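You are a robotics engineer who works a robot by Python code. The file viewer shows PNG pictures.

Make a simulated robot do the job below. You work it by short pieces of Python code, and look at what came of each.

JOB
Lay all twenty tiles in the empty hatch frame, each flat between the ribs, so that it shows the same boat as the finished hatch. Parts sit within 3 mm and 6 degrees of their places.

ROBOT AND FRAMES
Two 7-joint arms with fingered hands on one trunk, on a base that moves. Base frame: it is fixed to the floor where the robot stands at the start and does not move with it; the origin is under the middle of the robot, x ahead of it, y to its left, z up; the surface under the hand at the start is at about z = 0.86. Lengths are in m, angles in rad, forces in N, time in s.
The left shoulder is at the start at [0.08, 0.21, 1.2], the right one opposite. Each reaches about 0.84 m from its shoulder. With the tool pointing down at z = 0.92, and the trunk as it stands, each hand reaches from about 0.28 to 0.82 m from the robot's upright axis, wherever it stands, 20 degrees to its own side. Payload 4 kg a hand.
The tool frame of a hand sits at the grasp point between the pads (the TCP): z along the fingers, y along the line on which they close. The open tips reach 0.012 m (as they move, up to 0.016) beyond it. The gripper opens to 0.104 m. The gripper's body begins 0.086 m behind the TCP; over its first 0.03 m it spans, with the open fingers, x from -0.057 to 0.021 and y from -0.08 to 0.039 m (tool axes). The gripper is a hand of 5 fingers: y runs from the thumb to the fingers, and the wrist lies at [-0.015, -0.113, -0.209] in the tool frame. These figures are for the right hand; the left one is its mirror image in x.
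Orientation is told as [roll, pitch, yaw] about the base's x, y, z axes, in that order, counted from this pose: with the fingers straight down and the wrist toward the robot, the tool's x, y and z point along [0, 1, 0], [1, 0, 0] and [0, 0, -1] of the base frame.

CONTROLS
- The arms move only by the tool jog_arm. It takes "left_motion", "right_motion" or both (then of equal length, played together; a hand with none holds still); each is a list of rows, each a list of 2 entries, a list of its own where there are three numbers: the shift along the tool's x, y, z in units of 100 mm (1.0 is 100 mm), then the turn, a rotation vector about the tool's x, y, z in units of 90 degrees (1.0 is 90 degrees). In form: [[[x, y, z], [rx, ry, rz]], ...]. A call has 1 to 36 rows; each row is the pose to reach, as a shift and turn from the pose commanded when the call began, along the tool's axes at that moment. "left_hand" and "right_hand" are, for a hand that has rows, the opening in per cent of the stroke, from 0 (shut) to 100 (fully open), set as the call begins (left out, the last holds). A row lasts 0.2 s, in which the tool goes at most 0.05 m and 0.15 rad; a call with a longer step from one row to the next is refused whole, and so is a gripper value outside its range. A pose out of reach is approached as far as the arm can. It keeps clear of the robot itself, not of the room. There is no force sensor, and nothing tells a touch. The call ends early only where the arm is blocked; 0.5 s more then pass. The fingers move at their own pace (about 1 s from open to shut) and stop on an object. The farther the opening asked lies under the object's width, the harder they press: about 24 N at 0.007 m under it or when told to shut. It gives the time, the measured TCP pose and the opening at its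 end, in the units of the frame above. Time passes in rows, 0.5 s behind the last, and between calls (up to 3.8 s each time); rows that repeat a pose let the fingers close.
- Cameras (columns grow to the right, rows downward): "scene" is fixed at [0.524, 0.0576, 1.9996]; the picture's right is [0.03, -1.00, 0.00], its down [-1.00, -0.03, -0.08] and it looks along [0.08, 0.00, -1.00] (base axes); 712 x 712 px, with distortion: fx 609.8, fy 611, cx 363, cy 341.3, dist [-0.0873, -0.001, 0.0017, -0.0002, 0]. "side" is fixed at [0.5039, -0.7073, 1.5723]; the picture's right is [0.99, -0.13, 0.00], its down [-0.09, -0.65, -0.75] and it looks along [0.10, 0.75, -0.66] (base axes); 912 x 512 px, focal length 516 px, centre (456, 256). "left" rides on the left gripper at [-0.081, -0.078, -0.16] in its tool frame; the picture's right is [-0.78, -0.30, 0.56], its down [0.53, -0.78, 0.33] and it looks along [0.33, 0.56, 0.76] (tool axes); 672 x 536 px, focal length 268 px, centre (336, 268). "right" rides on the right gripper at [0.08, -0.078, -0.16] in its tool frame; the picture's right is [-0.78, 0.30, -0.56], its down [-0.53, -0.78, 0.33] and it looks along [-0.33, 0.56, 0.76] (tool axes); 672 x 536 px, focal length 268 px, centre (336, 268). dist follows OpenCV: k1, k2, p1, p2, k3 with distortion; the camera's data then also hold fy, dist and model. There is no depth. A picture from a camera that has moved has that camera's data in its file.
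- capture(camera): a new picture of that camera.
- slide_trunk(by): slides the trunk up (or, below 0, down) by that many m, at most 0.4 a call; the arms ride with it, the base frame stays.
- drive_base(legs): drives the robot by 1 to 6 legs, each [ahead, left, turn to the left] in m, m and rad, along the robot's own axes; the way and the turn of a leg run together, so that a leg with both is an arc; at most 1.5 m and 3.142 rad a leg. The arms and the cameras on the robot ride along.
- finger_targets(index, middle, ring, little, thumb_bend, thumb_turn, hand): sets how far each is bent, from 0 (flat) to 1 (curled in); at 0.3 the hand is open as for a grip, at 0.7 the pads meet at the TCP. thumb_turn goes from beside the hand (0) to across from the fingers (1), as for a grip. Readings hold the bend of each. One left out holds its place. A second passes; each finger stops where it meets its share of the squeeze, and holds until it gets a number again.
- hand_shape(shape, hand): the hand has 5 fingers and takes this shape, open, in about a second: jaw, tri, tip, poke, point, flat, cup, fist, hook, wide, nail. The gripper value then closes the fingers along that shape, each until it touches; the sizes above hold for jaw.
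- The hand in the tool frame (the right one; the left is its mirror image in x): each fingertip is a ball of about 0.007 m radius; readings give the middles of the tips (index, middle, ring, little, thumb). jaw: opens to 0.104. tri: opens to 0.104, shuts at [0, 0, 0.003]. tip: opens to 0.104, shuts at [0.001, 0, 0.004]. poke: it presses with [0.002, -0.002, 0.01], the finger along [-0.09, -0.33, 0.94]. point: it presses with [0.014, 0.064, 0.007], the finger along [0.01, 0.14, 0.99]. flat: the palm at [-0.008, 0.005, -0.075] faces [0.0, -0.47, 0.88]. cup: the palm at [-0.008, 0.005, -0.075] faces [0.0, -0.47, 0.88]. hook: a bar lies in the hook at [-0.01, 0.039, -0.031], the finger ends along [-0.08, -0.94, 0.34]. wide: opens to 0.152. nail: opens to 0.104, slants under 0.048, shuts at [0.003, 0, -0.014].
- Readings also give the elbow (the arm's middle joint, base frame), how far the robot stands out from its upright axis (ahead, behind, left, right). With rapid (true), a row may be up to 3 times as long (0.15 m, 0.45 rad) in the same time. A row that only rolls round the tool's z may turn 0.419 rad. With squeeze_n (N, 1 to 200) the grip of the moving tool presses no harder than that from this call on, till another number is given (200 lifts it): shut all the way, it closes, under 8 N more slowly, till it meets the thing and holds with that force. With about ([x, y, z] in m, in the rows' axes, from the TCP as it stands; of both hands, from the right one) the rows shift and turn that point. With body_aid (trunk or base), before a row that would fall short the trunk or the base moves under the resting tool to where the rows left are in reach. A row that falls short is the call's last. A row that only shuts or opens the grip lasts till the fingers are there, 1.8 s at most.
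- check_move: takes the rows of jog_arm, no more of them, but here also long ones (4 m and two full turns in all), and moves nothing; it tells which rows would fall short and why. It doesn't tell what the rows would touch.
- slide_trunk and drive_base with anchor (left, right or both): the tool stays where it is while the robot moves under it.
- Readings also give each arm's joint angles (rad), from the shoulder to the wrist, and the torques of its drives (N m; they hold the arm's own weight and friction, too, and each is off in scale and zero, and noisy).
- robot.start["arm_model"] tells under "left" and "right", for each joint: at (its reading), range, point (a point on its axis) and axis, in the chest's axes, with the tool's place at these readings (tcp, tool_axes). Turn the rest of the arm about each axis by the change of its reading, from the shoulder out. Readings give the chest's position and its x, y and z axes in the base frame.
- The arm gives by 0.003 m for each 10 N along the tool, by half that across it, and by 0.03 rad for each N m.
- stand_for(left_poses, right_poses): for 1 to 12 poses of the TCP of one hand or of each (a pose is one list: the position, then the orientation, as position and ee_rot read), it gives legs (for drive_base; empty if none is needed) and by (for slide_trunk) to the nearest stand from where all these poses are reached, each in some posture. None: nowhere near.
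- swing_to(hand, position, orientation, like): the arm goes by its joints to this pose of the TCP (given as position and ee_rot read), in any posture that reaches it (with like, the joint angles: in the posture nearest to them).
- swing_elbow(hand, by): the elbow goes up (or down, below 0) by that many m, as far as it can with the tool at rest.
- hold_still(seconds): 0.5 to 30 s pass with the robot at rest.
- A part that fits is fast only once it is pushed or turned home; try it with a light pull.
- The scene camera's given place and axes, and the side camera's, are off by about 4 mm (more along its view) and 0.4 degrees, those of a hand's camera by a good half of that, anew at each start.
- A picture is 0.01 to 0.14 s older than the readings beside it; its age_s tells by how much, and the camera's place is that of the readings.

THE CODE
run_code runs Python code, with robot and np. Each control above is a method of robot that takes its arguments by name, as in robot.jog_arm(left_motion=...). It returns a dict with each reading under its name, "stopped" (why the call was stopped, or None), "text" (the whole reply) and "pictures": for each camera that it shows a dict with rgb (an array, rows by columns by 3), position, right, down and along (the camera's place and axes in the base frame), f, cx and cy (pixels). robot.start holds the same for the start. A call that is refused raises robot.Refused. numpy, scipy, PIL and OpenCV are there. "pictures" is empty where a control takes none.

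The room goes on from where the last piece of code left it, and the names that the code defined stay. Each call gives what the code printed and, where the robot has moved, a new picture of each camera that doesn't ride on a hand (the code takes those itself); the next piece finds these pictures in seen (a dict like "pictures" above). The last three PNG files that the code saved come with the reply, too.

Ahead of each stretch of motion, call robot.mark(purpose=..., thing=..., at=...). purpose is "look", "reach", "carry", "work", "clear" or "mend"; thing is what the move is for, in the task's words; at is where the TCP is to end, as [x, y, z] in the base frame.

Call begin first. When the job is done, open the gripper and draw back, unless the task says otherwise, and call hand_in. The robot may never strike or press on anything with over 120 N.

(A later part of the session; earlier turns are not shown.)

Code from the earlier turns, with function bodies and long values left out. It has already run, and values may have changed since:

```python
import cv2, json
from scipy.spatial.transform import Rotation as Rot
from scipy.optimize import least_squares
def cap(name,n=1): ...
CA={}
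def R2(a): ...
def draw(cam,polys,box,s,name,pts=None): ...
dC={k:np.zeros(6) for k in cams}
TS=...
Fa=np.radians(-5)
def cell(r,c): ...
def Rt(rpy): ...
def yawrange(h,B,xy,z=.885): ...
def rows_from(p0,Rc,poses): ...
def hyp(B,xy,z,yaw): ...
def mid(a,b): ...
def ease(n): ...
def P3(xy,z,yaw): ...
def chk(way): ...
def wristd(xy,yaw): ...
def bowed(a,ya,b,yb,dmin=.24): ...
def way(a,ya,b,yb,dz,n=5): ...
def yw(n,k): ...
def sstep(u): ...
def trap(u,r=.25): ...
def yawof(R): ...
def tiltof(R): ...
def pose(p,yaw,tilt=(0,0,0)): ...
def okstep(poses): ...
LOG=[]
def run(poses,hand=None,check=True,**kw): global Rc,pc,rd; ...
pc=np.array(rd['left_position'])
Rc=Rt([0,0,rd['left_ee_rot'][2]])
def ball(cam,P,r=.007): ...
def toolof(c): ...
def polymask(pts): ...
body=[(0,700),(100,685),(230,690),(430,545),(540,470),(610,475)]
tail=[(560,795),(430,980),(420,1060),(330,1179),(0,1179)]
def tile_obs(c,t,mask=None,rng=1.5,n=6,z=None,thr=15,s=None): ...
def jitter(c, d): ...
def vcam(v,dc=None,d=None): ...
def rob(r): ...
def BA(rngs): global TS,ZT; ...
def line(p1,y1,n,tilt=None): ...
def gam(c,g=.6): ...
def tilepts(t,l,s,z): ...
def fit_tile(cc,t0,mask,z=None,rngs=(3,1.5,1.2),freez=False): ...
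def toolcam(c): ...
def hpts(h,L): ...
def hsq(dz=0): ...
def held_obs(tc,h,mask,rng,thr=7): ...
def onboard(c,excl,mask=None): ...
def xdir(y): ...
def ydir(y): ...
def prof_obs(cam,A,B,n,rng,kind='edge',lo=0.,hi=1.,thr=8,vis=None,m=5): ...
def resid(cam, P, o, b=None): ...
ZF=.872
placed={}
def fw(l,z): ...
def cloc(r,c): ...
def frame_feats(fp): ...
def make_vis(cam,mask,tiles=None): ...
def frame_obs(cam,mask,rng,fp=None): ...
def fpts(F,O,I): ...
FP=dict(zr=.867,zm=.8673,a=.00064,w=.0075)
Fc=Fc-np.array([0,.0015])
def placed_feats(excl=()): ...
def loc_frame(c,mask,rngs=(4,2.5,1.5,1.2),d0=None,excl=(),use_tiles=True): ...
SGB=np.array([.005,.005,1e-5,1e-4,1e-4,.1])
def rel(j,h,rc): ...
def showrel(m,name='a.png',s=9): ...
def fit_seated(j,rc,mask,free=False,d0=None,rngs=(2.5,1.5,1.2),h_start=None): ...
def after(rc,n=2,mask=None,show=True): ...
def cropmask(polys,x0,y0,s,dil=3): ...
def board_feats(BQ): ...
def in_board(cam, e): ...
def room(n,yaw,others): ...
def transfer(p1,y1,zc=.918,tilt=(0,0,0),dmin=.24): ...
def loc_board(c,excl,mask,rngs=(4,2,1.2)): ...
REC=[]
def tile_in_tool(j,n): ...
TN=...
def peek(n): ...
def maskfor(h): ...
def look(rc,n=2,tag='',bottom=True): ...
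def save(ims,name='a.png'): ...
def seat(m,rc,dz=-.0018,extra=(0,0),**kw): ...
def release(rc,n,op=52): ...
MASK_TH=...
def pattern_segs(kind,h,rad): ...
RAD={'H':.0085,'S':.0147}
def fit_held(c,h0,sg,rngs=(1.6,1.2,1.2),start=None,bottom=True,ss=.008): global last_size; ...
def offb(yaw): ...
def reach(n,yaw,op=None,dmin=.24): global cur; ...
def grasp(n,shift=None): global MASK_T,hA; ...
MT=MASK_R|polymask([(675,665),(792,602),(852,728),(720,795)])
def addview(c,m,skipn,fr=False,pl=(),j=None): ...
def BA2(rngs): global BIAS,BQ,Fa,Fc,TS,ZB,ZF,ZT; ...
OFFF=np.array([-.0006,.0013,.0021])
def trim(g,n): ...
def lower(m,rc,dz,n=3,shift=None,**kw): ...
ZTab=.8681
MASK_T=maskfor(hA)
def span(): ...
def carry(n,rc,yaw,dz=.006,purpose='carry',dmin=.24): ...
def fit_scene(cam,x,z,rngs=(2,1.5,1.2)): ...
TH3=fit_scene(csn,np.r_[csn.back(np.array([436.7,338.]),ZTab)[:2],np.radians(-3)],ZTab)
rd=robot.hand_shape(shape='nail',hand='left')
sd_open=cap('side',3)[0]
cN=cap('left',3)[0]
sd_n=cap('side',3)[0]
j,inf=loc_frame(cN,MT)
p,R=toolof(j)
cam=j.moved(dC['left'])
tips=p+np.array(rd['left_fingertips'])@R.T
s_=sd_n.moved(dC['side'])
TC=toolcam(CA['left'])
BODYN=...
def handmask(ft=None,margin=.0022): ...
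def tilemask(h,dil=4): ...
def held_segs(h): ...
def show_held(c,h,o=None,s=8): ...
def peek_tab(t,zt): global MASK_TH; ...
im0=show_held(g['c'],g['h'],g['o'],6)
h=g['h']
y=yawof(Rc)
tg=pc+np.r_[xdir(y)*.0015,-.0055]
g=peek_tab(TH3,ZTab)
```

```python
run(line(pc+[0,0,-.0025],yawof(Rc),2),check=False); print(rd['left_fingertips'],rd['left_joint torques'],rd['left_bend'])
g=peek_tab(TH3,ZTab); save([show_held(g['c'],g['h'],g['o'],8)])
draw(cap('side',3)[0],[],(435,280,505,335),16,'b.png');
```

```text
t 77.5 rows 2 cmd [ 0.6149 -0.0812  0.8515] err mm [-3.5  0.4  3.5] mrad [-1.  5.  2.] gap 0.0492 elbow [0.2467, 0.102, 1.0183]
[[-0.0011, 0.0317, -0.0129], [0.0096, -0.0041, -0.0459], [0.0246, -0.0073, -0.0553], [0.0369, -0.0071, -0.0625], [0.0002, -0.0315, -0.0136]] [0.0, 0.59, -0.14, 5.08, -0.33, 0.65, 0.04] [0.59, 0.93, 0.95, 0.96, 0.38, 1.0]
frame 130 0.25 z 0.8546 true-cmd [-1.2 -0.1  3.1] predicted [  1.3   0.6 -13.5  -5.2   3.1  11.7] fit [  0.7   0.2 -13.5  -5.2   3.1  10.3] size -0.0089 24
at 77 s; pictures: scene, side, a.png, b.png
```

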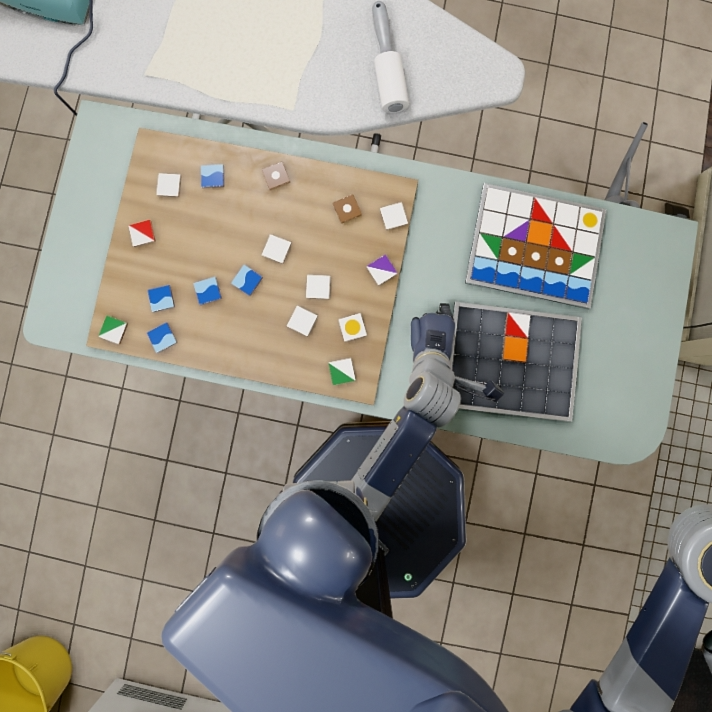

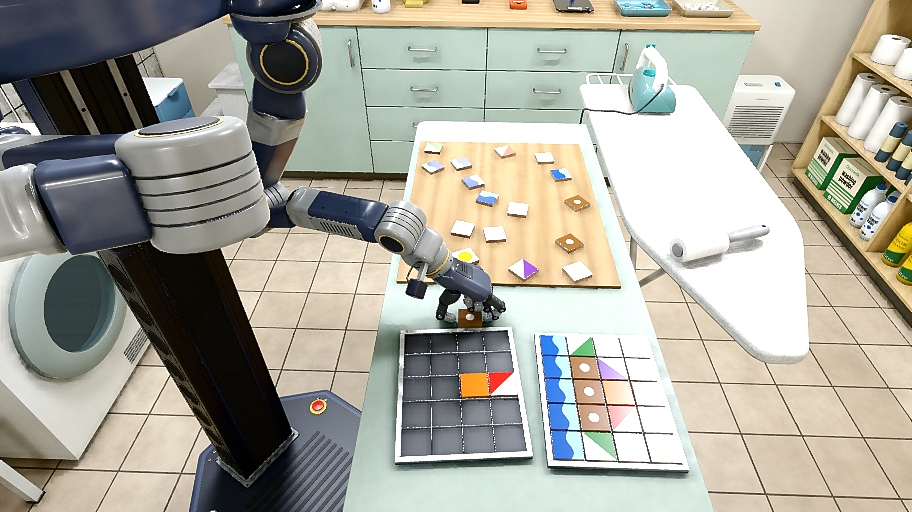

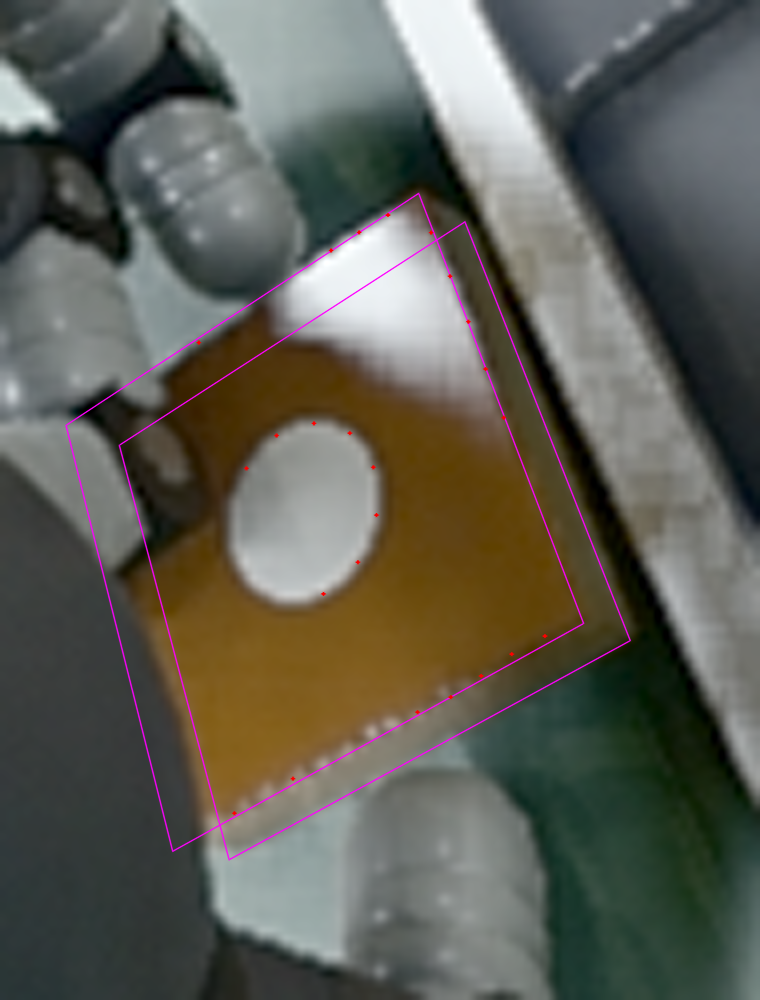

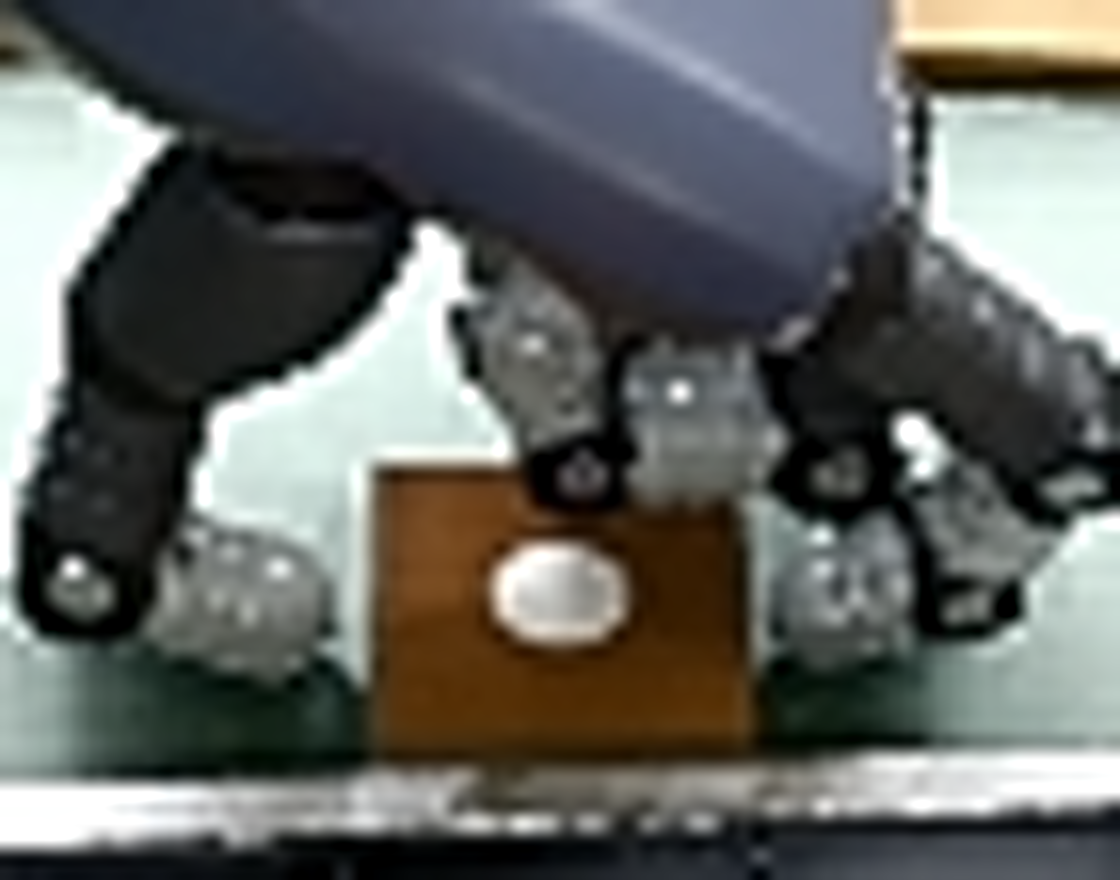

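```python
run([(pc,Rc)]*2,hand=0,squeeze_n=8,check=False); print(rd['left_fingertips'],rd['left_bend'])
g=peek_tab(TH3,ZTab); im0=show_held(g['c'],g['h'],g['o'],7); hA=g['h'].copy()
run([pose(pc+[0,0,z],yawof(Rc),tiltof(Rc)) for z in(.004,.011,.019)],check=False); print(rd['left_fingertips'],rd['left_bend'])
MASK_TH=handmask(); c4=cap('left',2)[0]; h,o,r=fit_held(c4,hA,np.array([.001,.002,.001,.03,.05,.05]),rngs=(3,2,1.2),bottom=False); print(h*1000,len(o),r.std(),last_size)
save([im0,show_held(c4,h,o,7)])
draw(cap('side',3)[0],[],(435,275,505,335),16,'b.png');
```

```text
t 78.4 rows 2 cmd [ 0.6149 -0.0812  0.8515] err mm [-3.9  1.3  2.4] mrad [-0.  7.  3.] gap 0.0397 elbow [0.2467, 0.102, 1.0183]
[[-0.0025, 0.026, -0.0141], [0.0092, -0.0041, -0.0491], [0.025, -0.0069, -0.0566], [0.0362, -0.0084, -0.0641], [-0.0006, -0.0285, -0.0149]] [0.66, 0.94, 0.96, 0.97, 0.43, 1.0]
frame 128 0.25 z 0.8534 true-cmd [-1.7  0.2  1.9] predicted [  1.    1.2 -14.8  -6.2   2.2  12.2] fit [  0.6  -1.3 -14.8  -6.2   2.2  29.8] size -0.0105 16
t 79.4 rows 3 cmd [ 0.6149 -0.0812  0.8705] err mm [-2.1  0.4  2.2] mrad [-0.  7.  3.] gap 0.0375 elbow [0.2556, 0.1064, 1.0164]
[[-0.0025, 0.026, -0.0141], [0.0082, -0.0033, -0.0586], [0.0248, -0.006, -0.0642], [0.0363, -0.0072, -0.0705], [-0.0008, -0.0266, -0.0148]] [0.66, 1.0, 1.0, 1.0, 0.44, 1.0]
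[  0.6315  -0.701  -13.7807   5.9828  -2.9858  -5.7808] 21 0.3490095234757032 -0.008574165409307421
at 79 s; pictures: scene, side, a.png, b.png
```

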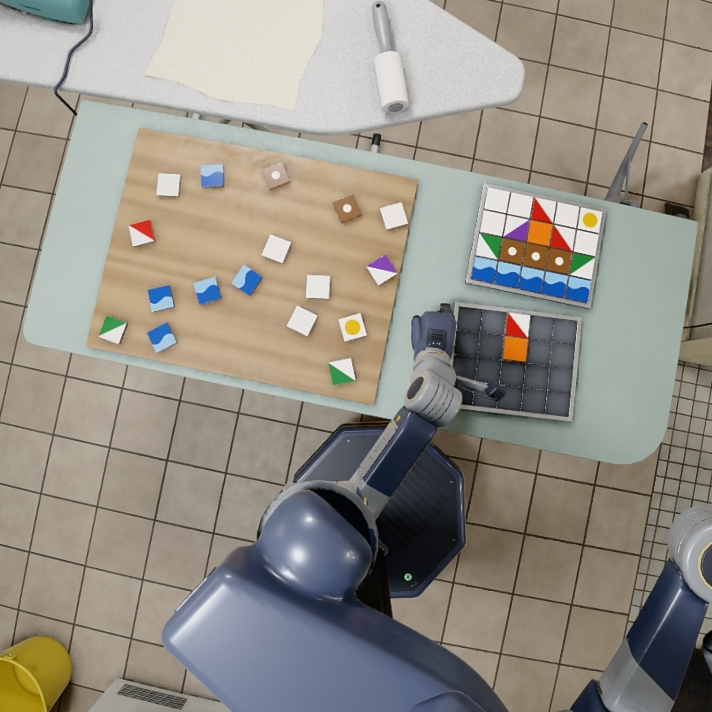

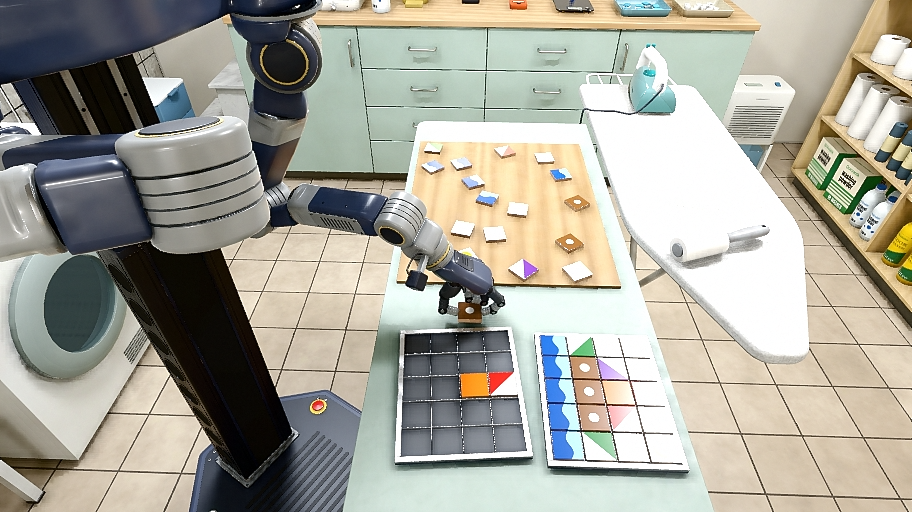

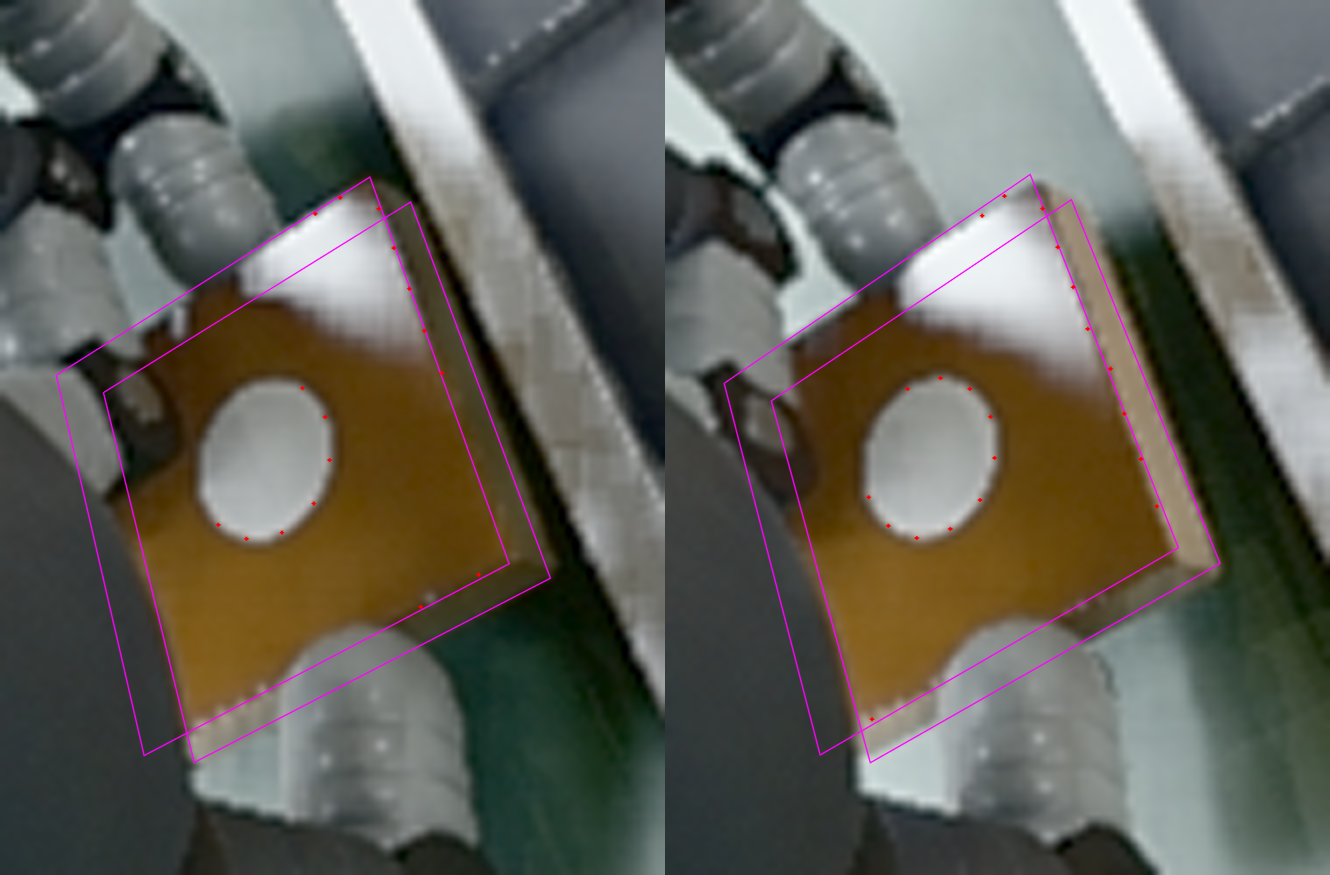

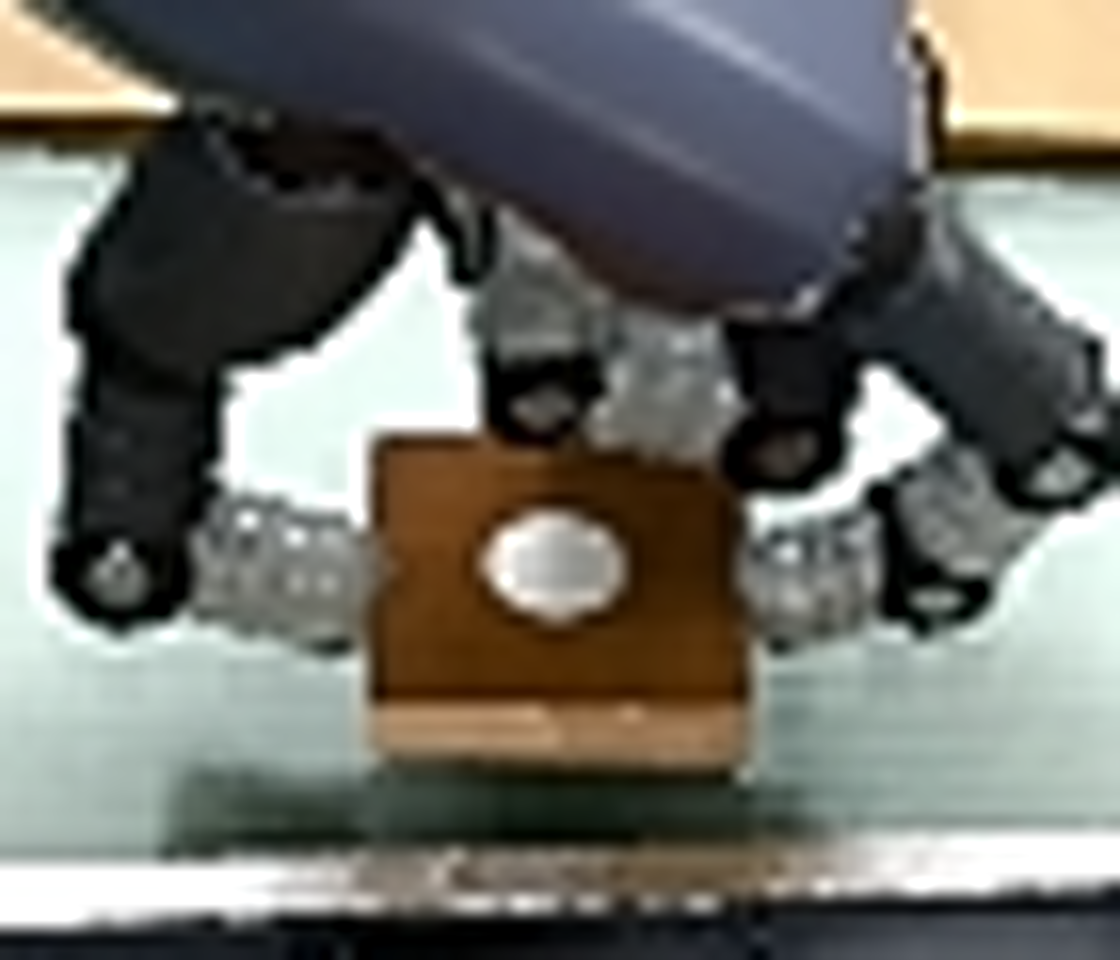

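```python
RAD['H']=.0088
hA=np.array([.0007,-.0008,-.0141,0,0,0.005]); SG=np.array([.0008,.0008,.0005,.02,.03,.04])
def span(): ft=np.array(rd['left_fingertips']); return ft[0,1]-ft[4,1]
def look(rc,n=2,tag='',bottom=True):
    global MASK_TH,MASK_T
    MASK_TH=handmask(); c=cap('left',n)[0]; h,o,r=fit_held(c,hA,SG,rngs=(2.,1.4,1.2),bottom=bottom); MASK_T=MASK_TH|tilemask(h)
    j,inf=loc_frame(c,MASK_T); l,dz,dy,tl=rel(j,h,rc)
    print(tag,'held',(h*1000).round(1),'size %.3f rms %.2f n %d'%(last_size,r.std(),len(o)),'| frame n',inf['n'],'mad %.2f'%inf['mad'],'true-cmd',((toolof(j)[0]-pc)*1000).round(1),'| off',(l*1000).round(2),'dz %.1f yaw %.2f tilt'%(dz*1000,dy),np.degrees(tl[:2]).round(1))
    REC.append(('look',len(LOG)-1,c,j))
    return dict(c=c,h=h,o=o,j=j,l=l,dz=dz,dy=dy,tl=tl,inf=inf,im=show_held(c,h,o,6))
ZC=.889
def carry(n,rc,yaw,dz=.007,purpose='carry',dmin=.24):
    y=yaw+np.degrees(hA[5])+np.degrees(Fa)+5
    tt=np.r_[cell(*rc)-xdir(y)*hA[0]-ydir(y)*hA[1],FP['zr']+dz+.008+hA[2]]
    poses=transfer(tt-OFFF,y,zc=ZC,dmin=dmin)
    robot.mark(purpose=purpose,thing=TN[n[0]],at=(tt-[0,0,dz]).tolist())
    run(poses); print('   span %.1f'%(span()*1000),rd['left_joint angles'],np.array(rd['left_fingertips'])[[0,4]].ravel()*1000)
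    if not .047<span()<.058: raise RuntimeError('tile lost')
    return look(rc)
m=carry('H3',(2,2),-95,purpose='mend'); save([show_held(m['c'],m['h'],m['o'],9)])
```

```text
t 83.1 rows 17 cmd [ 0.5524 -0.2272  0.8669] err mm [-4.4  0.6 -0.2] mrad [-2.  0. -1.] gap 0.0374 elbow [0.383, 0.1107, 1.0019]
   span 52.6 [0.637, 0.147, -0.773, 1.655, 0.562, -1.295, -0.803] [ -2.5  26.  -14.1  -0.8 -26.6 -14.8]
 held [  0.2  -1.2 -13.9   9.1  -0.6  13.1] size 0.003 rms 0.16 n 28 | frame n 131 mad 0.17 true-cmd [-2.2  0.1  0.1] | off [-2.01 -0.85] dz 4.8 yaw -0.59 tilt [0.3 0.1]
at 83 s; pictures: scene, side, a.png
```

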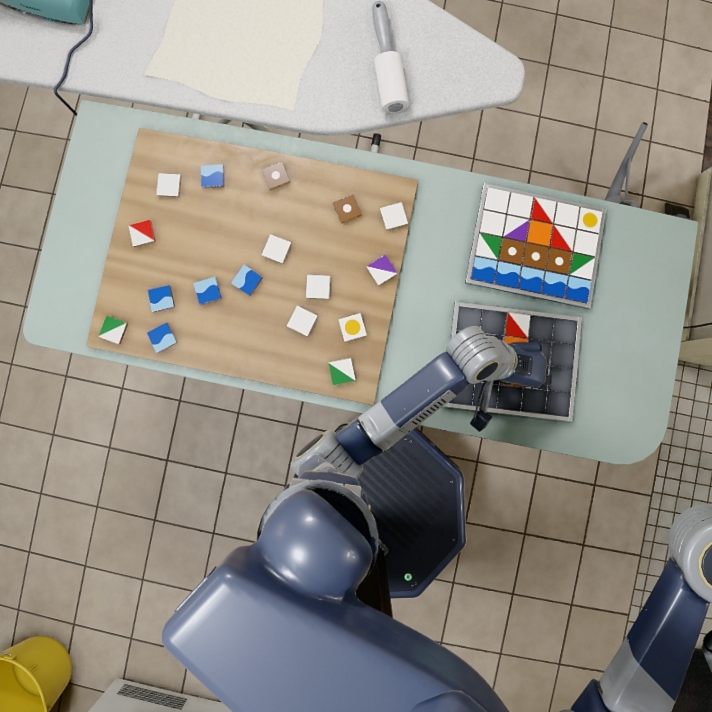

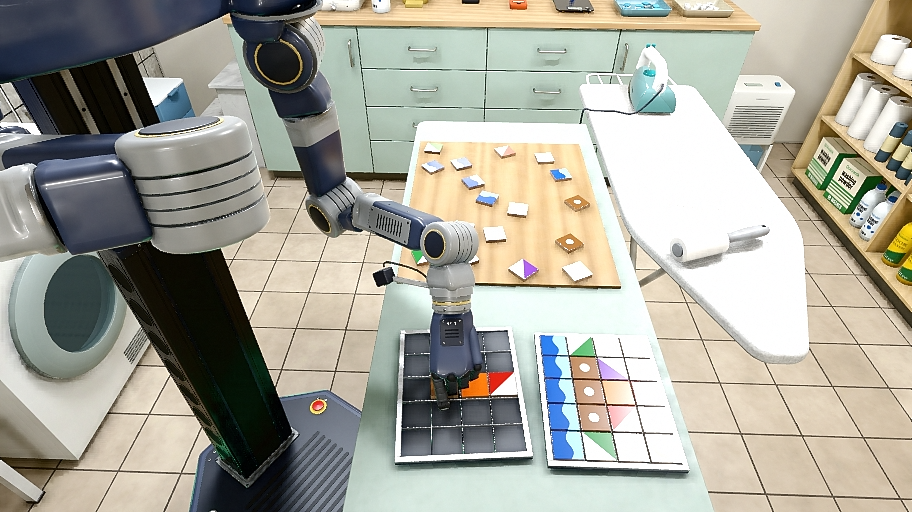

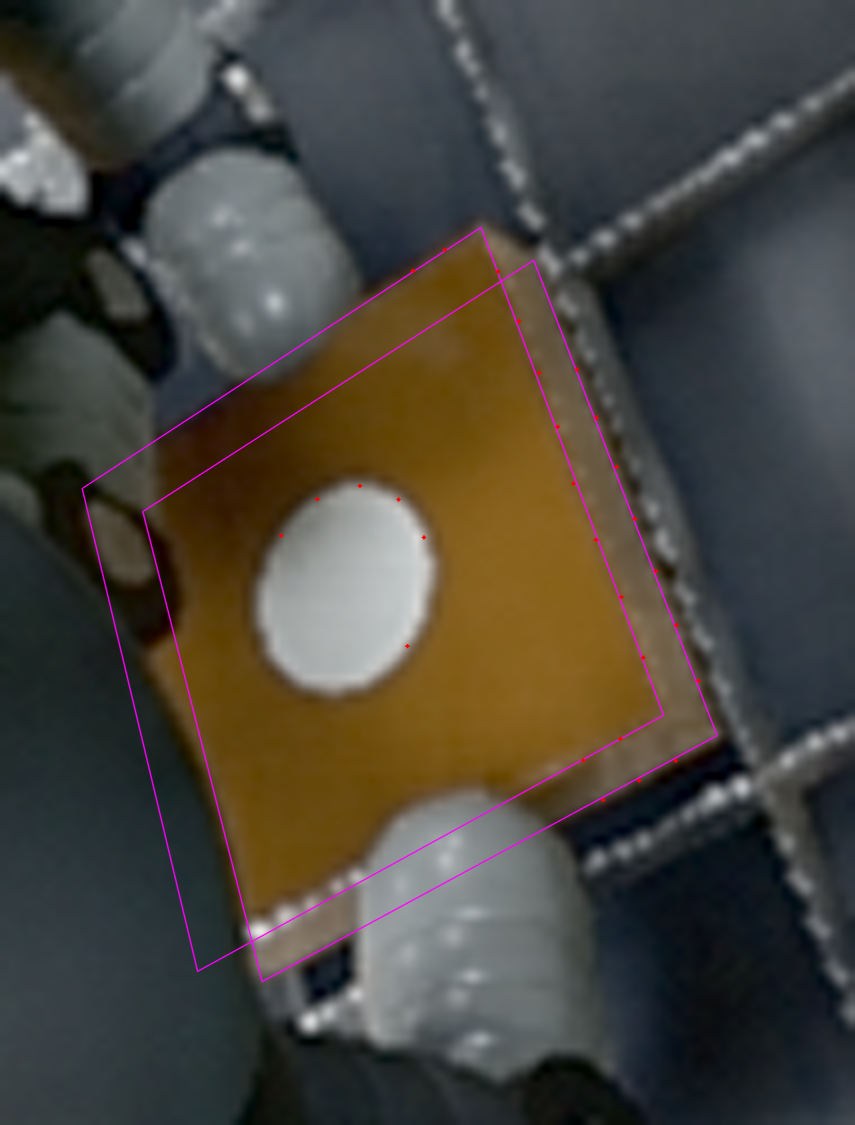

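```python
tc=toolcam(m['c']); h=m['h']; t_=np.linspace(0,2*np.pi,40)[:,None]
circ=lambda r:hpts(h,np.c_[r*np.cos(t_),r*np.sin(t_),0*t_])
g_=gam(tc); g_.rgb=g_.rgb.copy(); g_.rgb[MASK_TH]*=[1,.6,.6]
im=draw(g_,[circ(.0088),hpts(h,hsq())],(290,245,385,370),9,None)
for a_,b_,*_ in pattern_segs('H',h,.0088):
    A,B=hpts(h,np.array([a_,b_])); o=prof_obs(tc,A,B,1,3,thr=6); print(resid(tc,(A+B)[None]/2,o).round(2),end=' ')
save([im])
```

```text
[-1.63] [-1.11] [-1.14] [-1.09] [-1.06] [-1.19] [-1.28] [-1.37] [-1.35] [-1.68] [-2.08] [-1.84]
at 83 s; pictures: a.png
```

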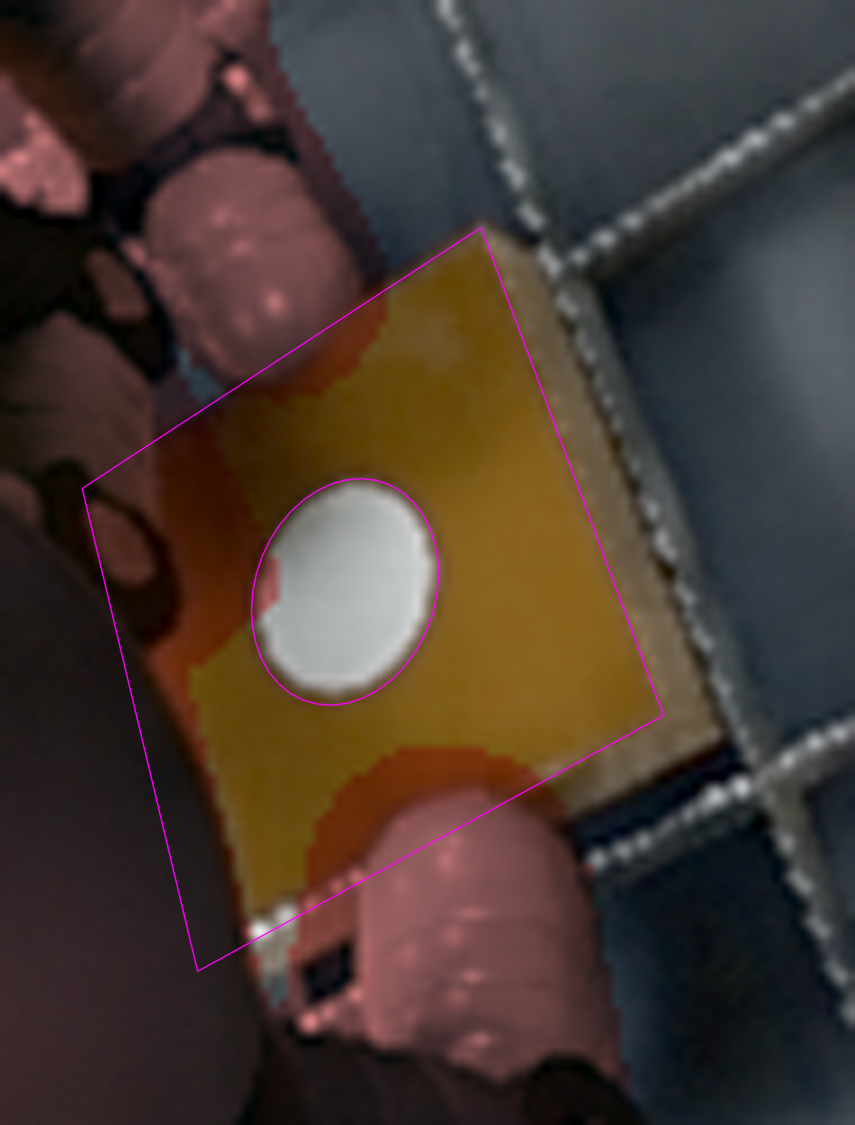

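```python
RAD['H']=.0079
BODY0=polymask(body+[(660,490),(640,600),(600,640),(640,700),(660,790),(760,830),(800,850),(800,890),(740,915),(660,880)]+tail)
lowp=[(262,1020),(370,1040),(500,1085),(580,1060),(640,1120),(670,1300),(0,1300)]
BODY_S=BODY0|cropmask([[(0,-100),(200,-100),(240,60),(150,200),(175,350),(155,400),(155,470),(182,580),(180,620),(150,655),(200,760),(245,920)]+lowp],290,245,9,dil=3)
BODY_O=BODY0|cropmask([[(0,-100),(200,-100),(240,60),(150,200),(160,300),(200,450),(238,570),(225,610),(150,655),(200,760),(245,920)]+lowp],290,245,9,dil=3)
def handmask(ft=None,margin=.0014):
    ft=np.array(rd['left_fingertips']) if ft is None else ft; polys=[]
    for i,r,d in((0,.007,[0,.03,-.022]),(4,.008,[0,-.022,-.010])):
        P=np.vstack([ball(TC,ft[i],r+margin),ball(TC,ft[i]+d,r+margin+.002)]); polys.append(cv2.convexHull(TC.proj(P).astype(np.float32))[:,0])
    return (BODY_S if ft[1,2]<-.055 else BODY_O)|cropmask(polys,0,0,1,dil=0)
m=look((2,2)); im1=m['im']
m=lower(m,(2,2),.0010,shift=np.array([.0008,.0010,.0008]),bottom=True)
save([im1,m['im']])
```

```text
held [  0.1  -1.  -13.9   3.3   5.   24.7] size -0.000 rms 0.25 n 36 | frame n 130 mad 0.17 true-cmd [-2.2  0.1  0.1] | off [-2.09 -1.11] dz 4.8 yaw -1.26 tilt [-0.  -0.2]
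t 83.9 rows 3 cmd [ 0.5538 -0.2273  0.8623] err mm [-3.6  1.5  2. ] mrad [-1. -1. -2.] gap 0.0374 elbow [0.3854, 0.1106, 1.004]
 held [  0.1  -1.  -13.9   3.    6.3  22.5] size 0.000 rms 0.25 n 36 | frame n 126 mad 0.14 true-cmd [-1.7  0.   1.1] | off [-0.15 -1.07] dz 1.3 yaw -0.02 tilt [-0.1 -0.3]
   asked [ 1.4 -0.1 -4.6] got [ 2.  -0.1 -3.5] [0.635, 0.143, -0.771, 1.646, 0.553, -1.278, -0.792]
at 84 s; pictures: scene, side, a.png
```

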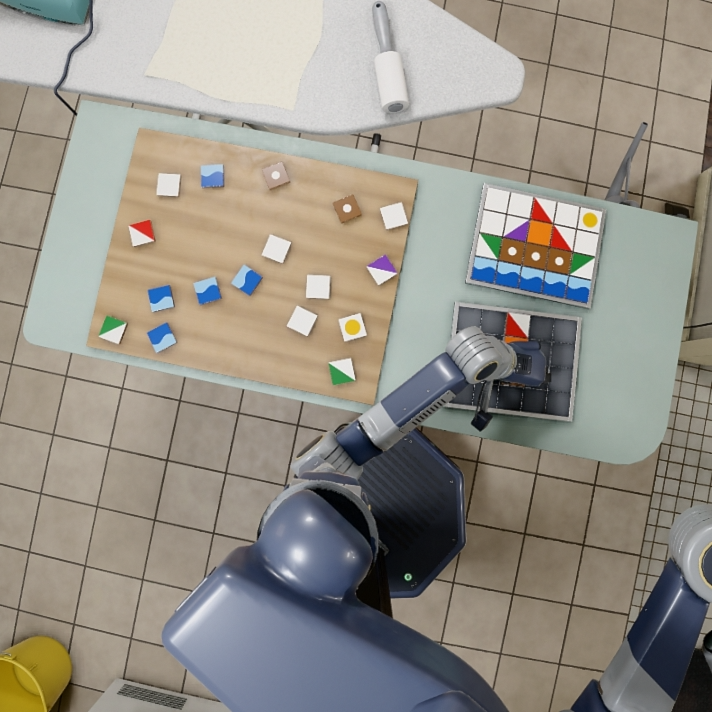

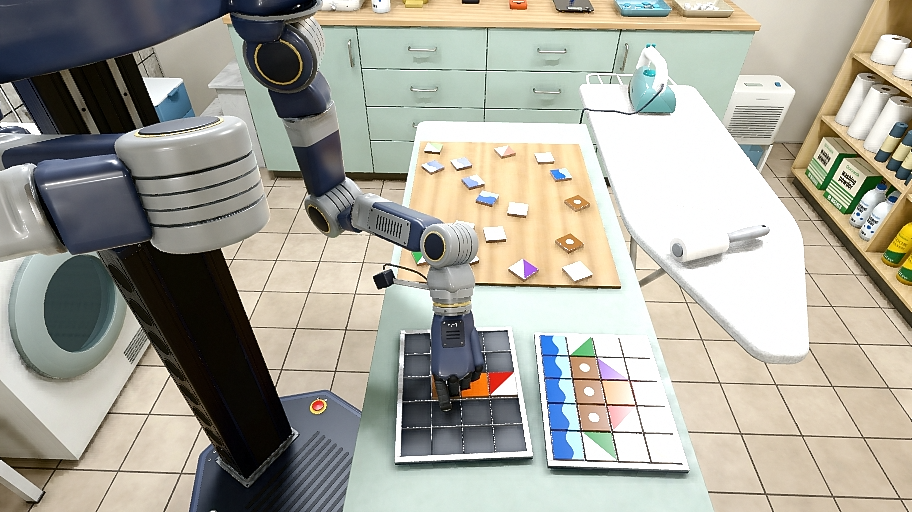

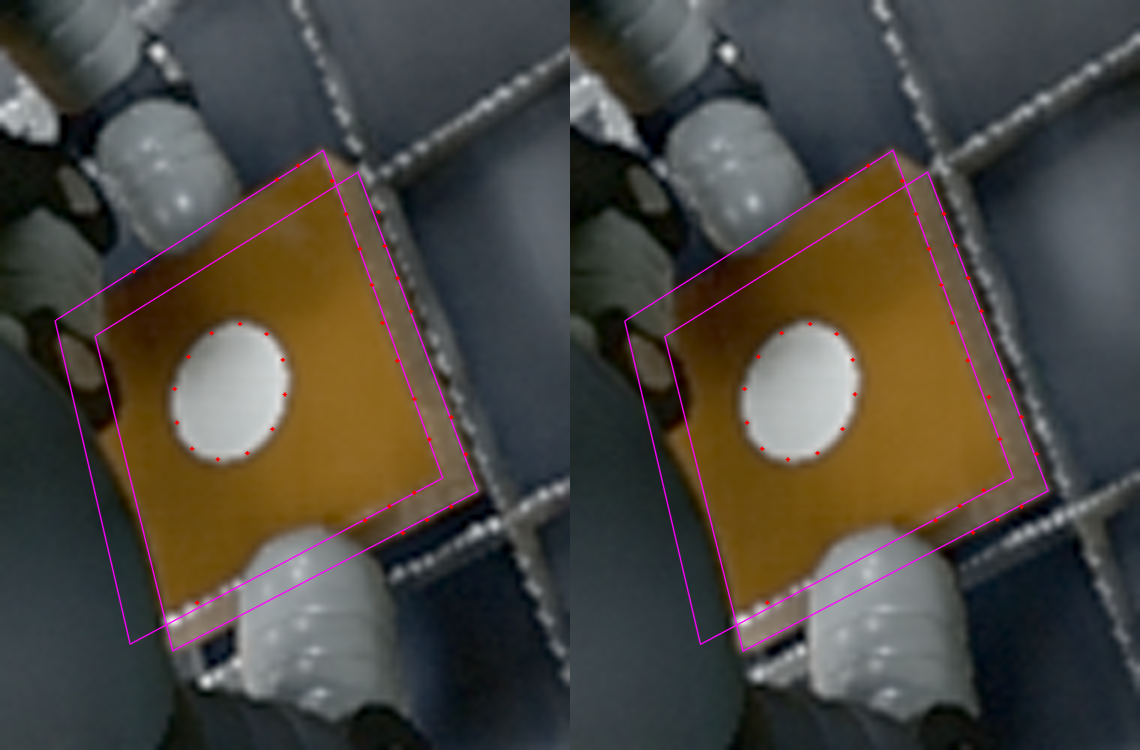

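```python
def seat(m,rc,dz=.0002,extra=(0,0),us=(.3,1),**kw):
    y1=yawof(Rc)-m['dy']; h=m['h']; sh=(xdir(yawof(Rc))-xdir(y1))*h[0]+(ydir(yawof(Rc))-ydir(y1))*h[1]
    dl=np.r_[-R2(Fa)@(m['l']-np.array(extra))+sh,dz-m['dz']]; t0=tiltof(Rc)
    run([pose(pc+dl*[1,1,u],y1,t0) for u in us],check=False); m2=look(rc,**kw); print('   asked',(dl*1000).round(1),'got',((toolof(m2['j'])[0]-toolof(m['j'])[0])*1000).round(1),rd['left_joint angles']); return m2
m=seat(m,(2,2),bottom=False); save([show_held(m['c'],m['h'],m['o'],8)])
```

```text
t 84.4 rows 2 cmd [ 0.554  -0.2262  0.8612] err mm [-4.6  0.6  2.6] mrad [-1. -1. -5.] gap 0.0375 elbow [0.3817, 0.1121, 1.0002]
 held [  0.1  -0.7 -13.9   3.5  14.1  25.5] size -0.003 rms 0.40 n 26 | frame n 130 mad 0.15 true-cmd [-2.2 -0.3  1.9] | off [-0.34 -0.62] dz 1.0 yaw -0.17 tilt [-0.1 -0.8]
   asked [ 0.2  1.1 -1.1] got [-0.3  0.8 -0.3] [0.639, 0.138, -0.77, 1.649, 0.553, -1.279, -0.798]
at 84 s; pictures: scene, side, a.png
```

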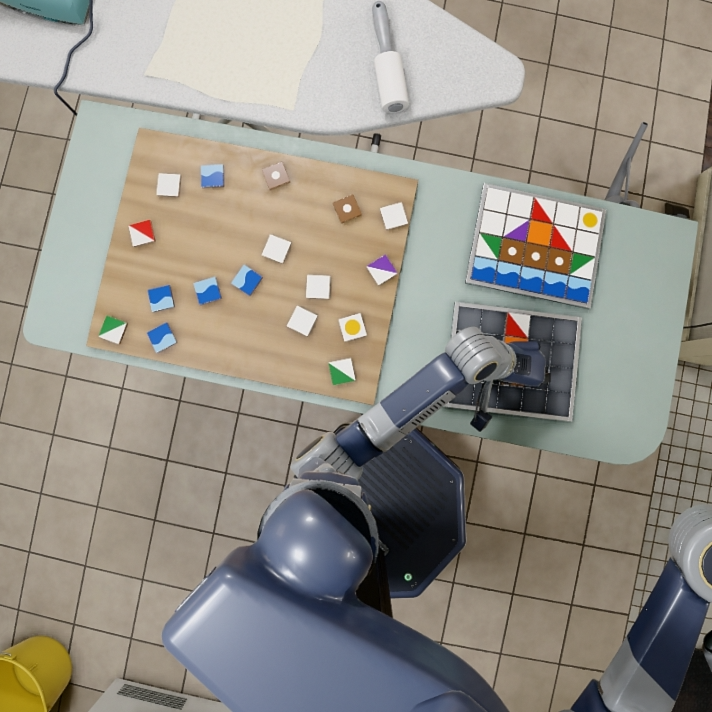

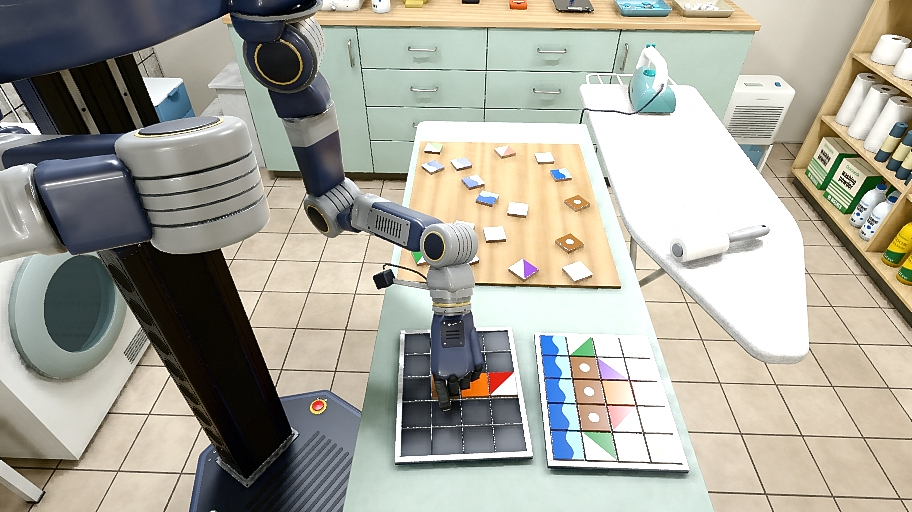

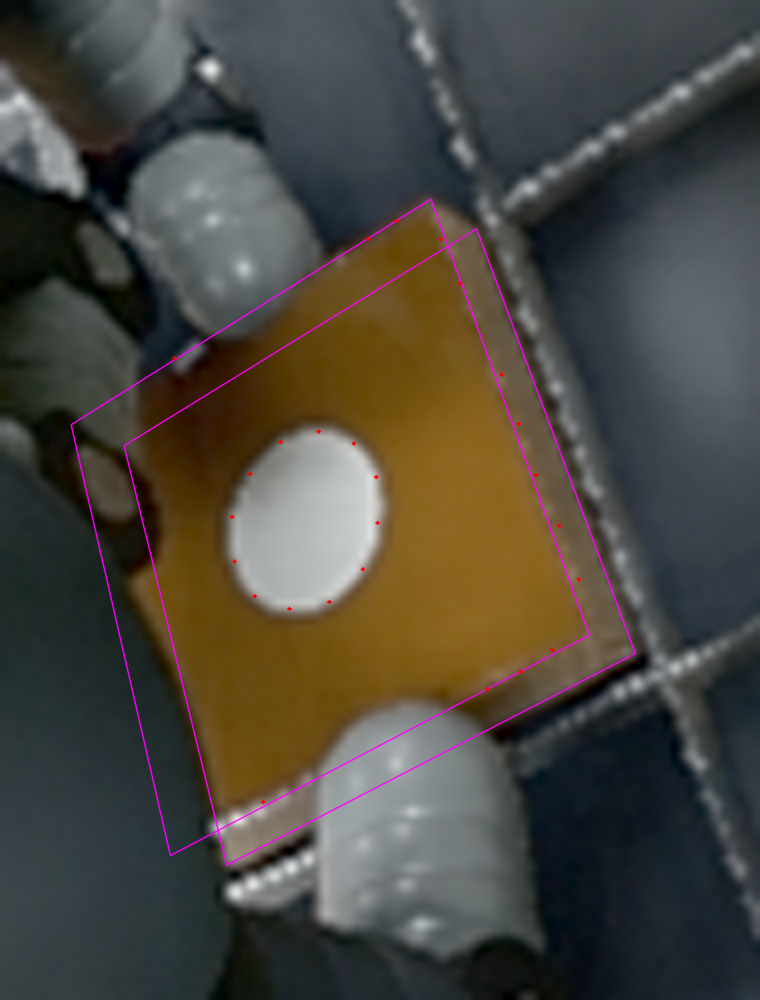

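```python
def fit_seated(j,rc,mask,free=False,d0=None,rngs=(2.5,1.5,1.2),kind=None):
    cam=j.moved(dC['left']) if j.fx<300 else j; x=np.zeros(8) if d0 is None else np.r_[d0,np.zeros(8-len(d0))]
    vis=(lambda P,uv:~mask[uv[...,1].astype(int),uv[...,0].astype(int)]) if mask is not None else None
    def W(y,L,C=False):
        f=1+np.where(C,y[7],y[6])*np.ones(len(L))
        q=(L*f[:,None])@Rot.from_rotvec([y[4],y[5],y[2]]).as_matrix().T+np.r_[cloc(*rc)+y[:2],ZF+y[3]]
        return np.c_[Fc+q[:,:2]@R2(Fa).T,q[:,2]]
    Q=hsq(); sg=np.array([.003,.003,.1,.003 if free else 1e-6,.06 if free else 1e-5,.06 if free else 1e-5,.006,.03])
    segs=[(Q[e]+(Q[(e+1)%4]-Q[e])*.05,Q[e]+(Q[(e+1)%4]-Q[e])*.95,10,1.) for e in range(4)]+(pattern_segs(kind,None,RAD[kind]) if kind in RAD else [])
    for k,rng in enumerate(rngs):
        O=[];L=[];C=[]
        for a,b,n,w,*t in segs:
            if kind in RAD and k==0 and not t: continue
            A,B=W(x,np.array([a,b])); o=prof_obs(cam,A,B,n,rng+(1 if t and k==0 else 0),thr=7,vis=vis); O.append(o); L.append(a+(b-a)*o[:,:1]); C+=[bool(t)]*len(o)
        O=np.vstack(O);L=np.vstack(L);C=np.array(C); w=np.minimum(1,O[:,6]/25)
        s=least_squares(lambda y:np.r_[rob(resid(cam,W(y,L,C),O)/.25)*w*.8,y/sg],x,x_scale=1e-3); x=s.x
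    return x,O,resid(cam,W(x,L,C),O),W(x,Q)
KIND={(1,2):'O',(0,2):'R'}
def after(rc,n=2):
    mask=handmask(); c=cap('left',n)[0]; placed.setdefault(rc,None); j,inf=loc_frame(c,mask,excl={rc})
    x,O,r,Q=fit_seated(j,rc,mask,kind=KIND[rc]); xf,Of,rf,Qf=fit_seated(j,rc,mask,True,d0=x[:3],kind=KIND[rc])
    print('seated fit: off',(x[:2]*1000).round(2),'yaw %.2f size %.3f rms %.2f n %d'%(np.degrees(x[2]),x[6],r.std(),len(O)),'| free: off',(xf[:2]*1000).round(2),'dz %.2f'%(xf[3]*1000),'tilt',np.degrees(xf[4:6]).round(1),'rms %.2f'%rf.std(),'| frame',inf['n'],'%.2f'%inf['mad'],((toolof(j)[0]-pc)*1000).round(1))
    placed[rc]=x[:3].copy(); cam=j.moved(dC['left'])
    im=draw(gam(cam,.7),[Q],(290,245,395,370),7,None)
    return dict(c=c,j=j,x=x,xf=xf,im=im,raw=draw(gam(cam,.7),[],(290,245,395,370),7,None))
def release(rc,n,op=47):
    KIND[rc]=n[0]; robot.mark(purpose='clear',thing=TN[n[0]],at=(pc+OFFF).tolist())
    run([(pc,Rc)],hand=op,check=False); print('   tips',np.array(rd['left_fingertips'])[[0,4]].ravel()*1000); a=after(rc); REC.append(('rel',len(LOG)-1,a['c'],a['j'])); return a
a=release((2,2),'H3'); save([a['im'],a['raw']])
```

```text
t 85.7 rows 1 cmd [ 0.554  -0.2262  0.8612] err mm [-3.4  0.4  1.6] mrad [-1.  0. -5.] gap 0.0484 elbow [0.3829, 0.1136, 1.0028]
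   tips [ -0.9  30.1 -12.6  -0.2 -33.  -14.3]
seated fit: off [ 0.22 -0.05] yaw -0.84 size -0.006 rms 0.31 n 33 | free: off [ 0.8  -0.61] dz -1.07 tilt [ 0.5 -0.2] rms 0.32 | frame 126 0.12 [-1.5  0.5  1.3]
at 86 s; pictures: scene, side, a.png
```

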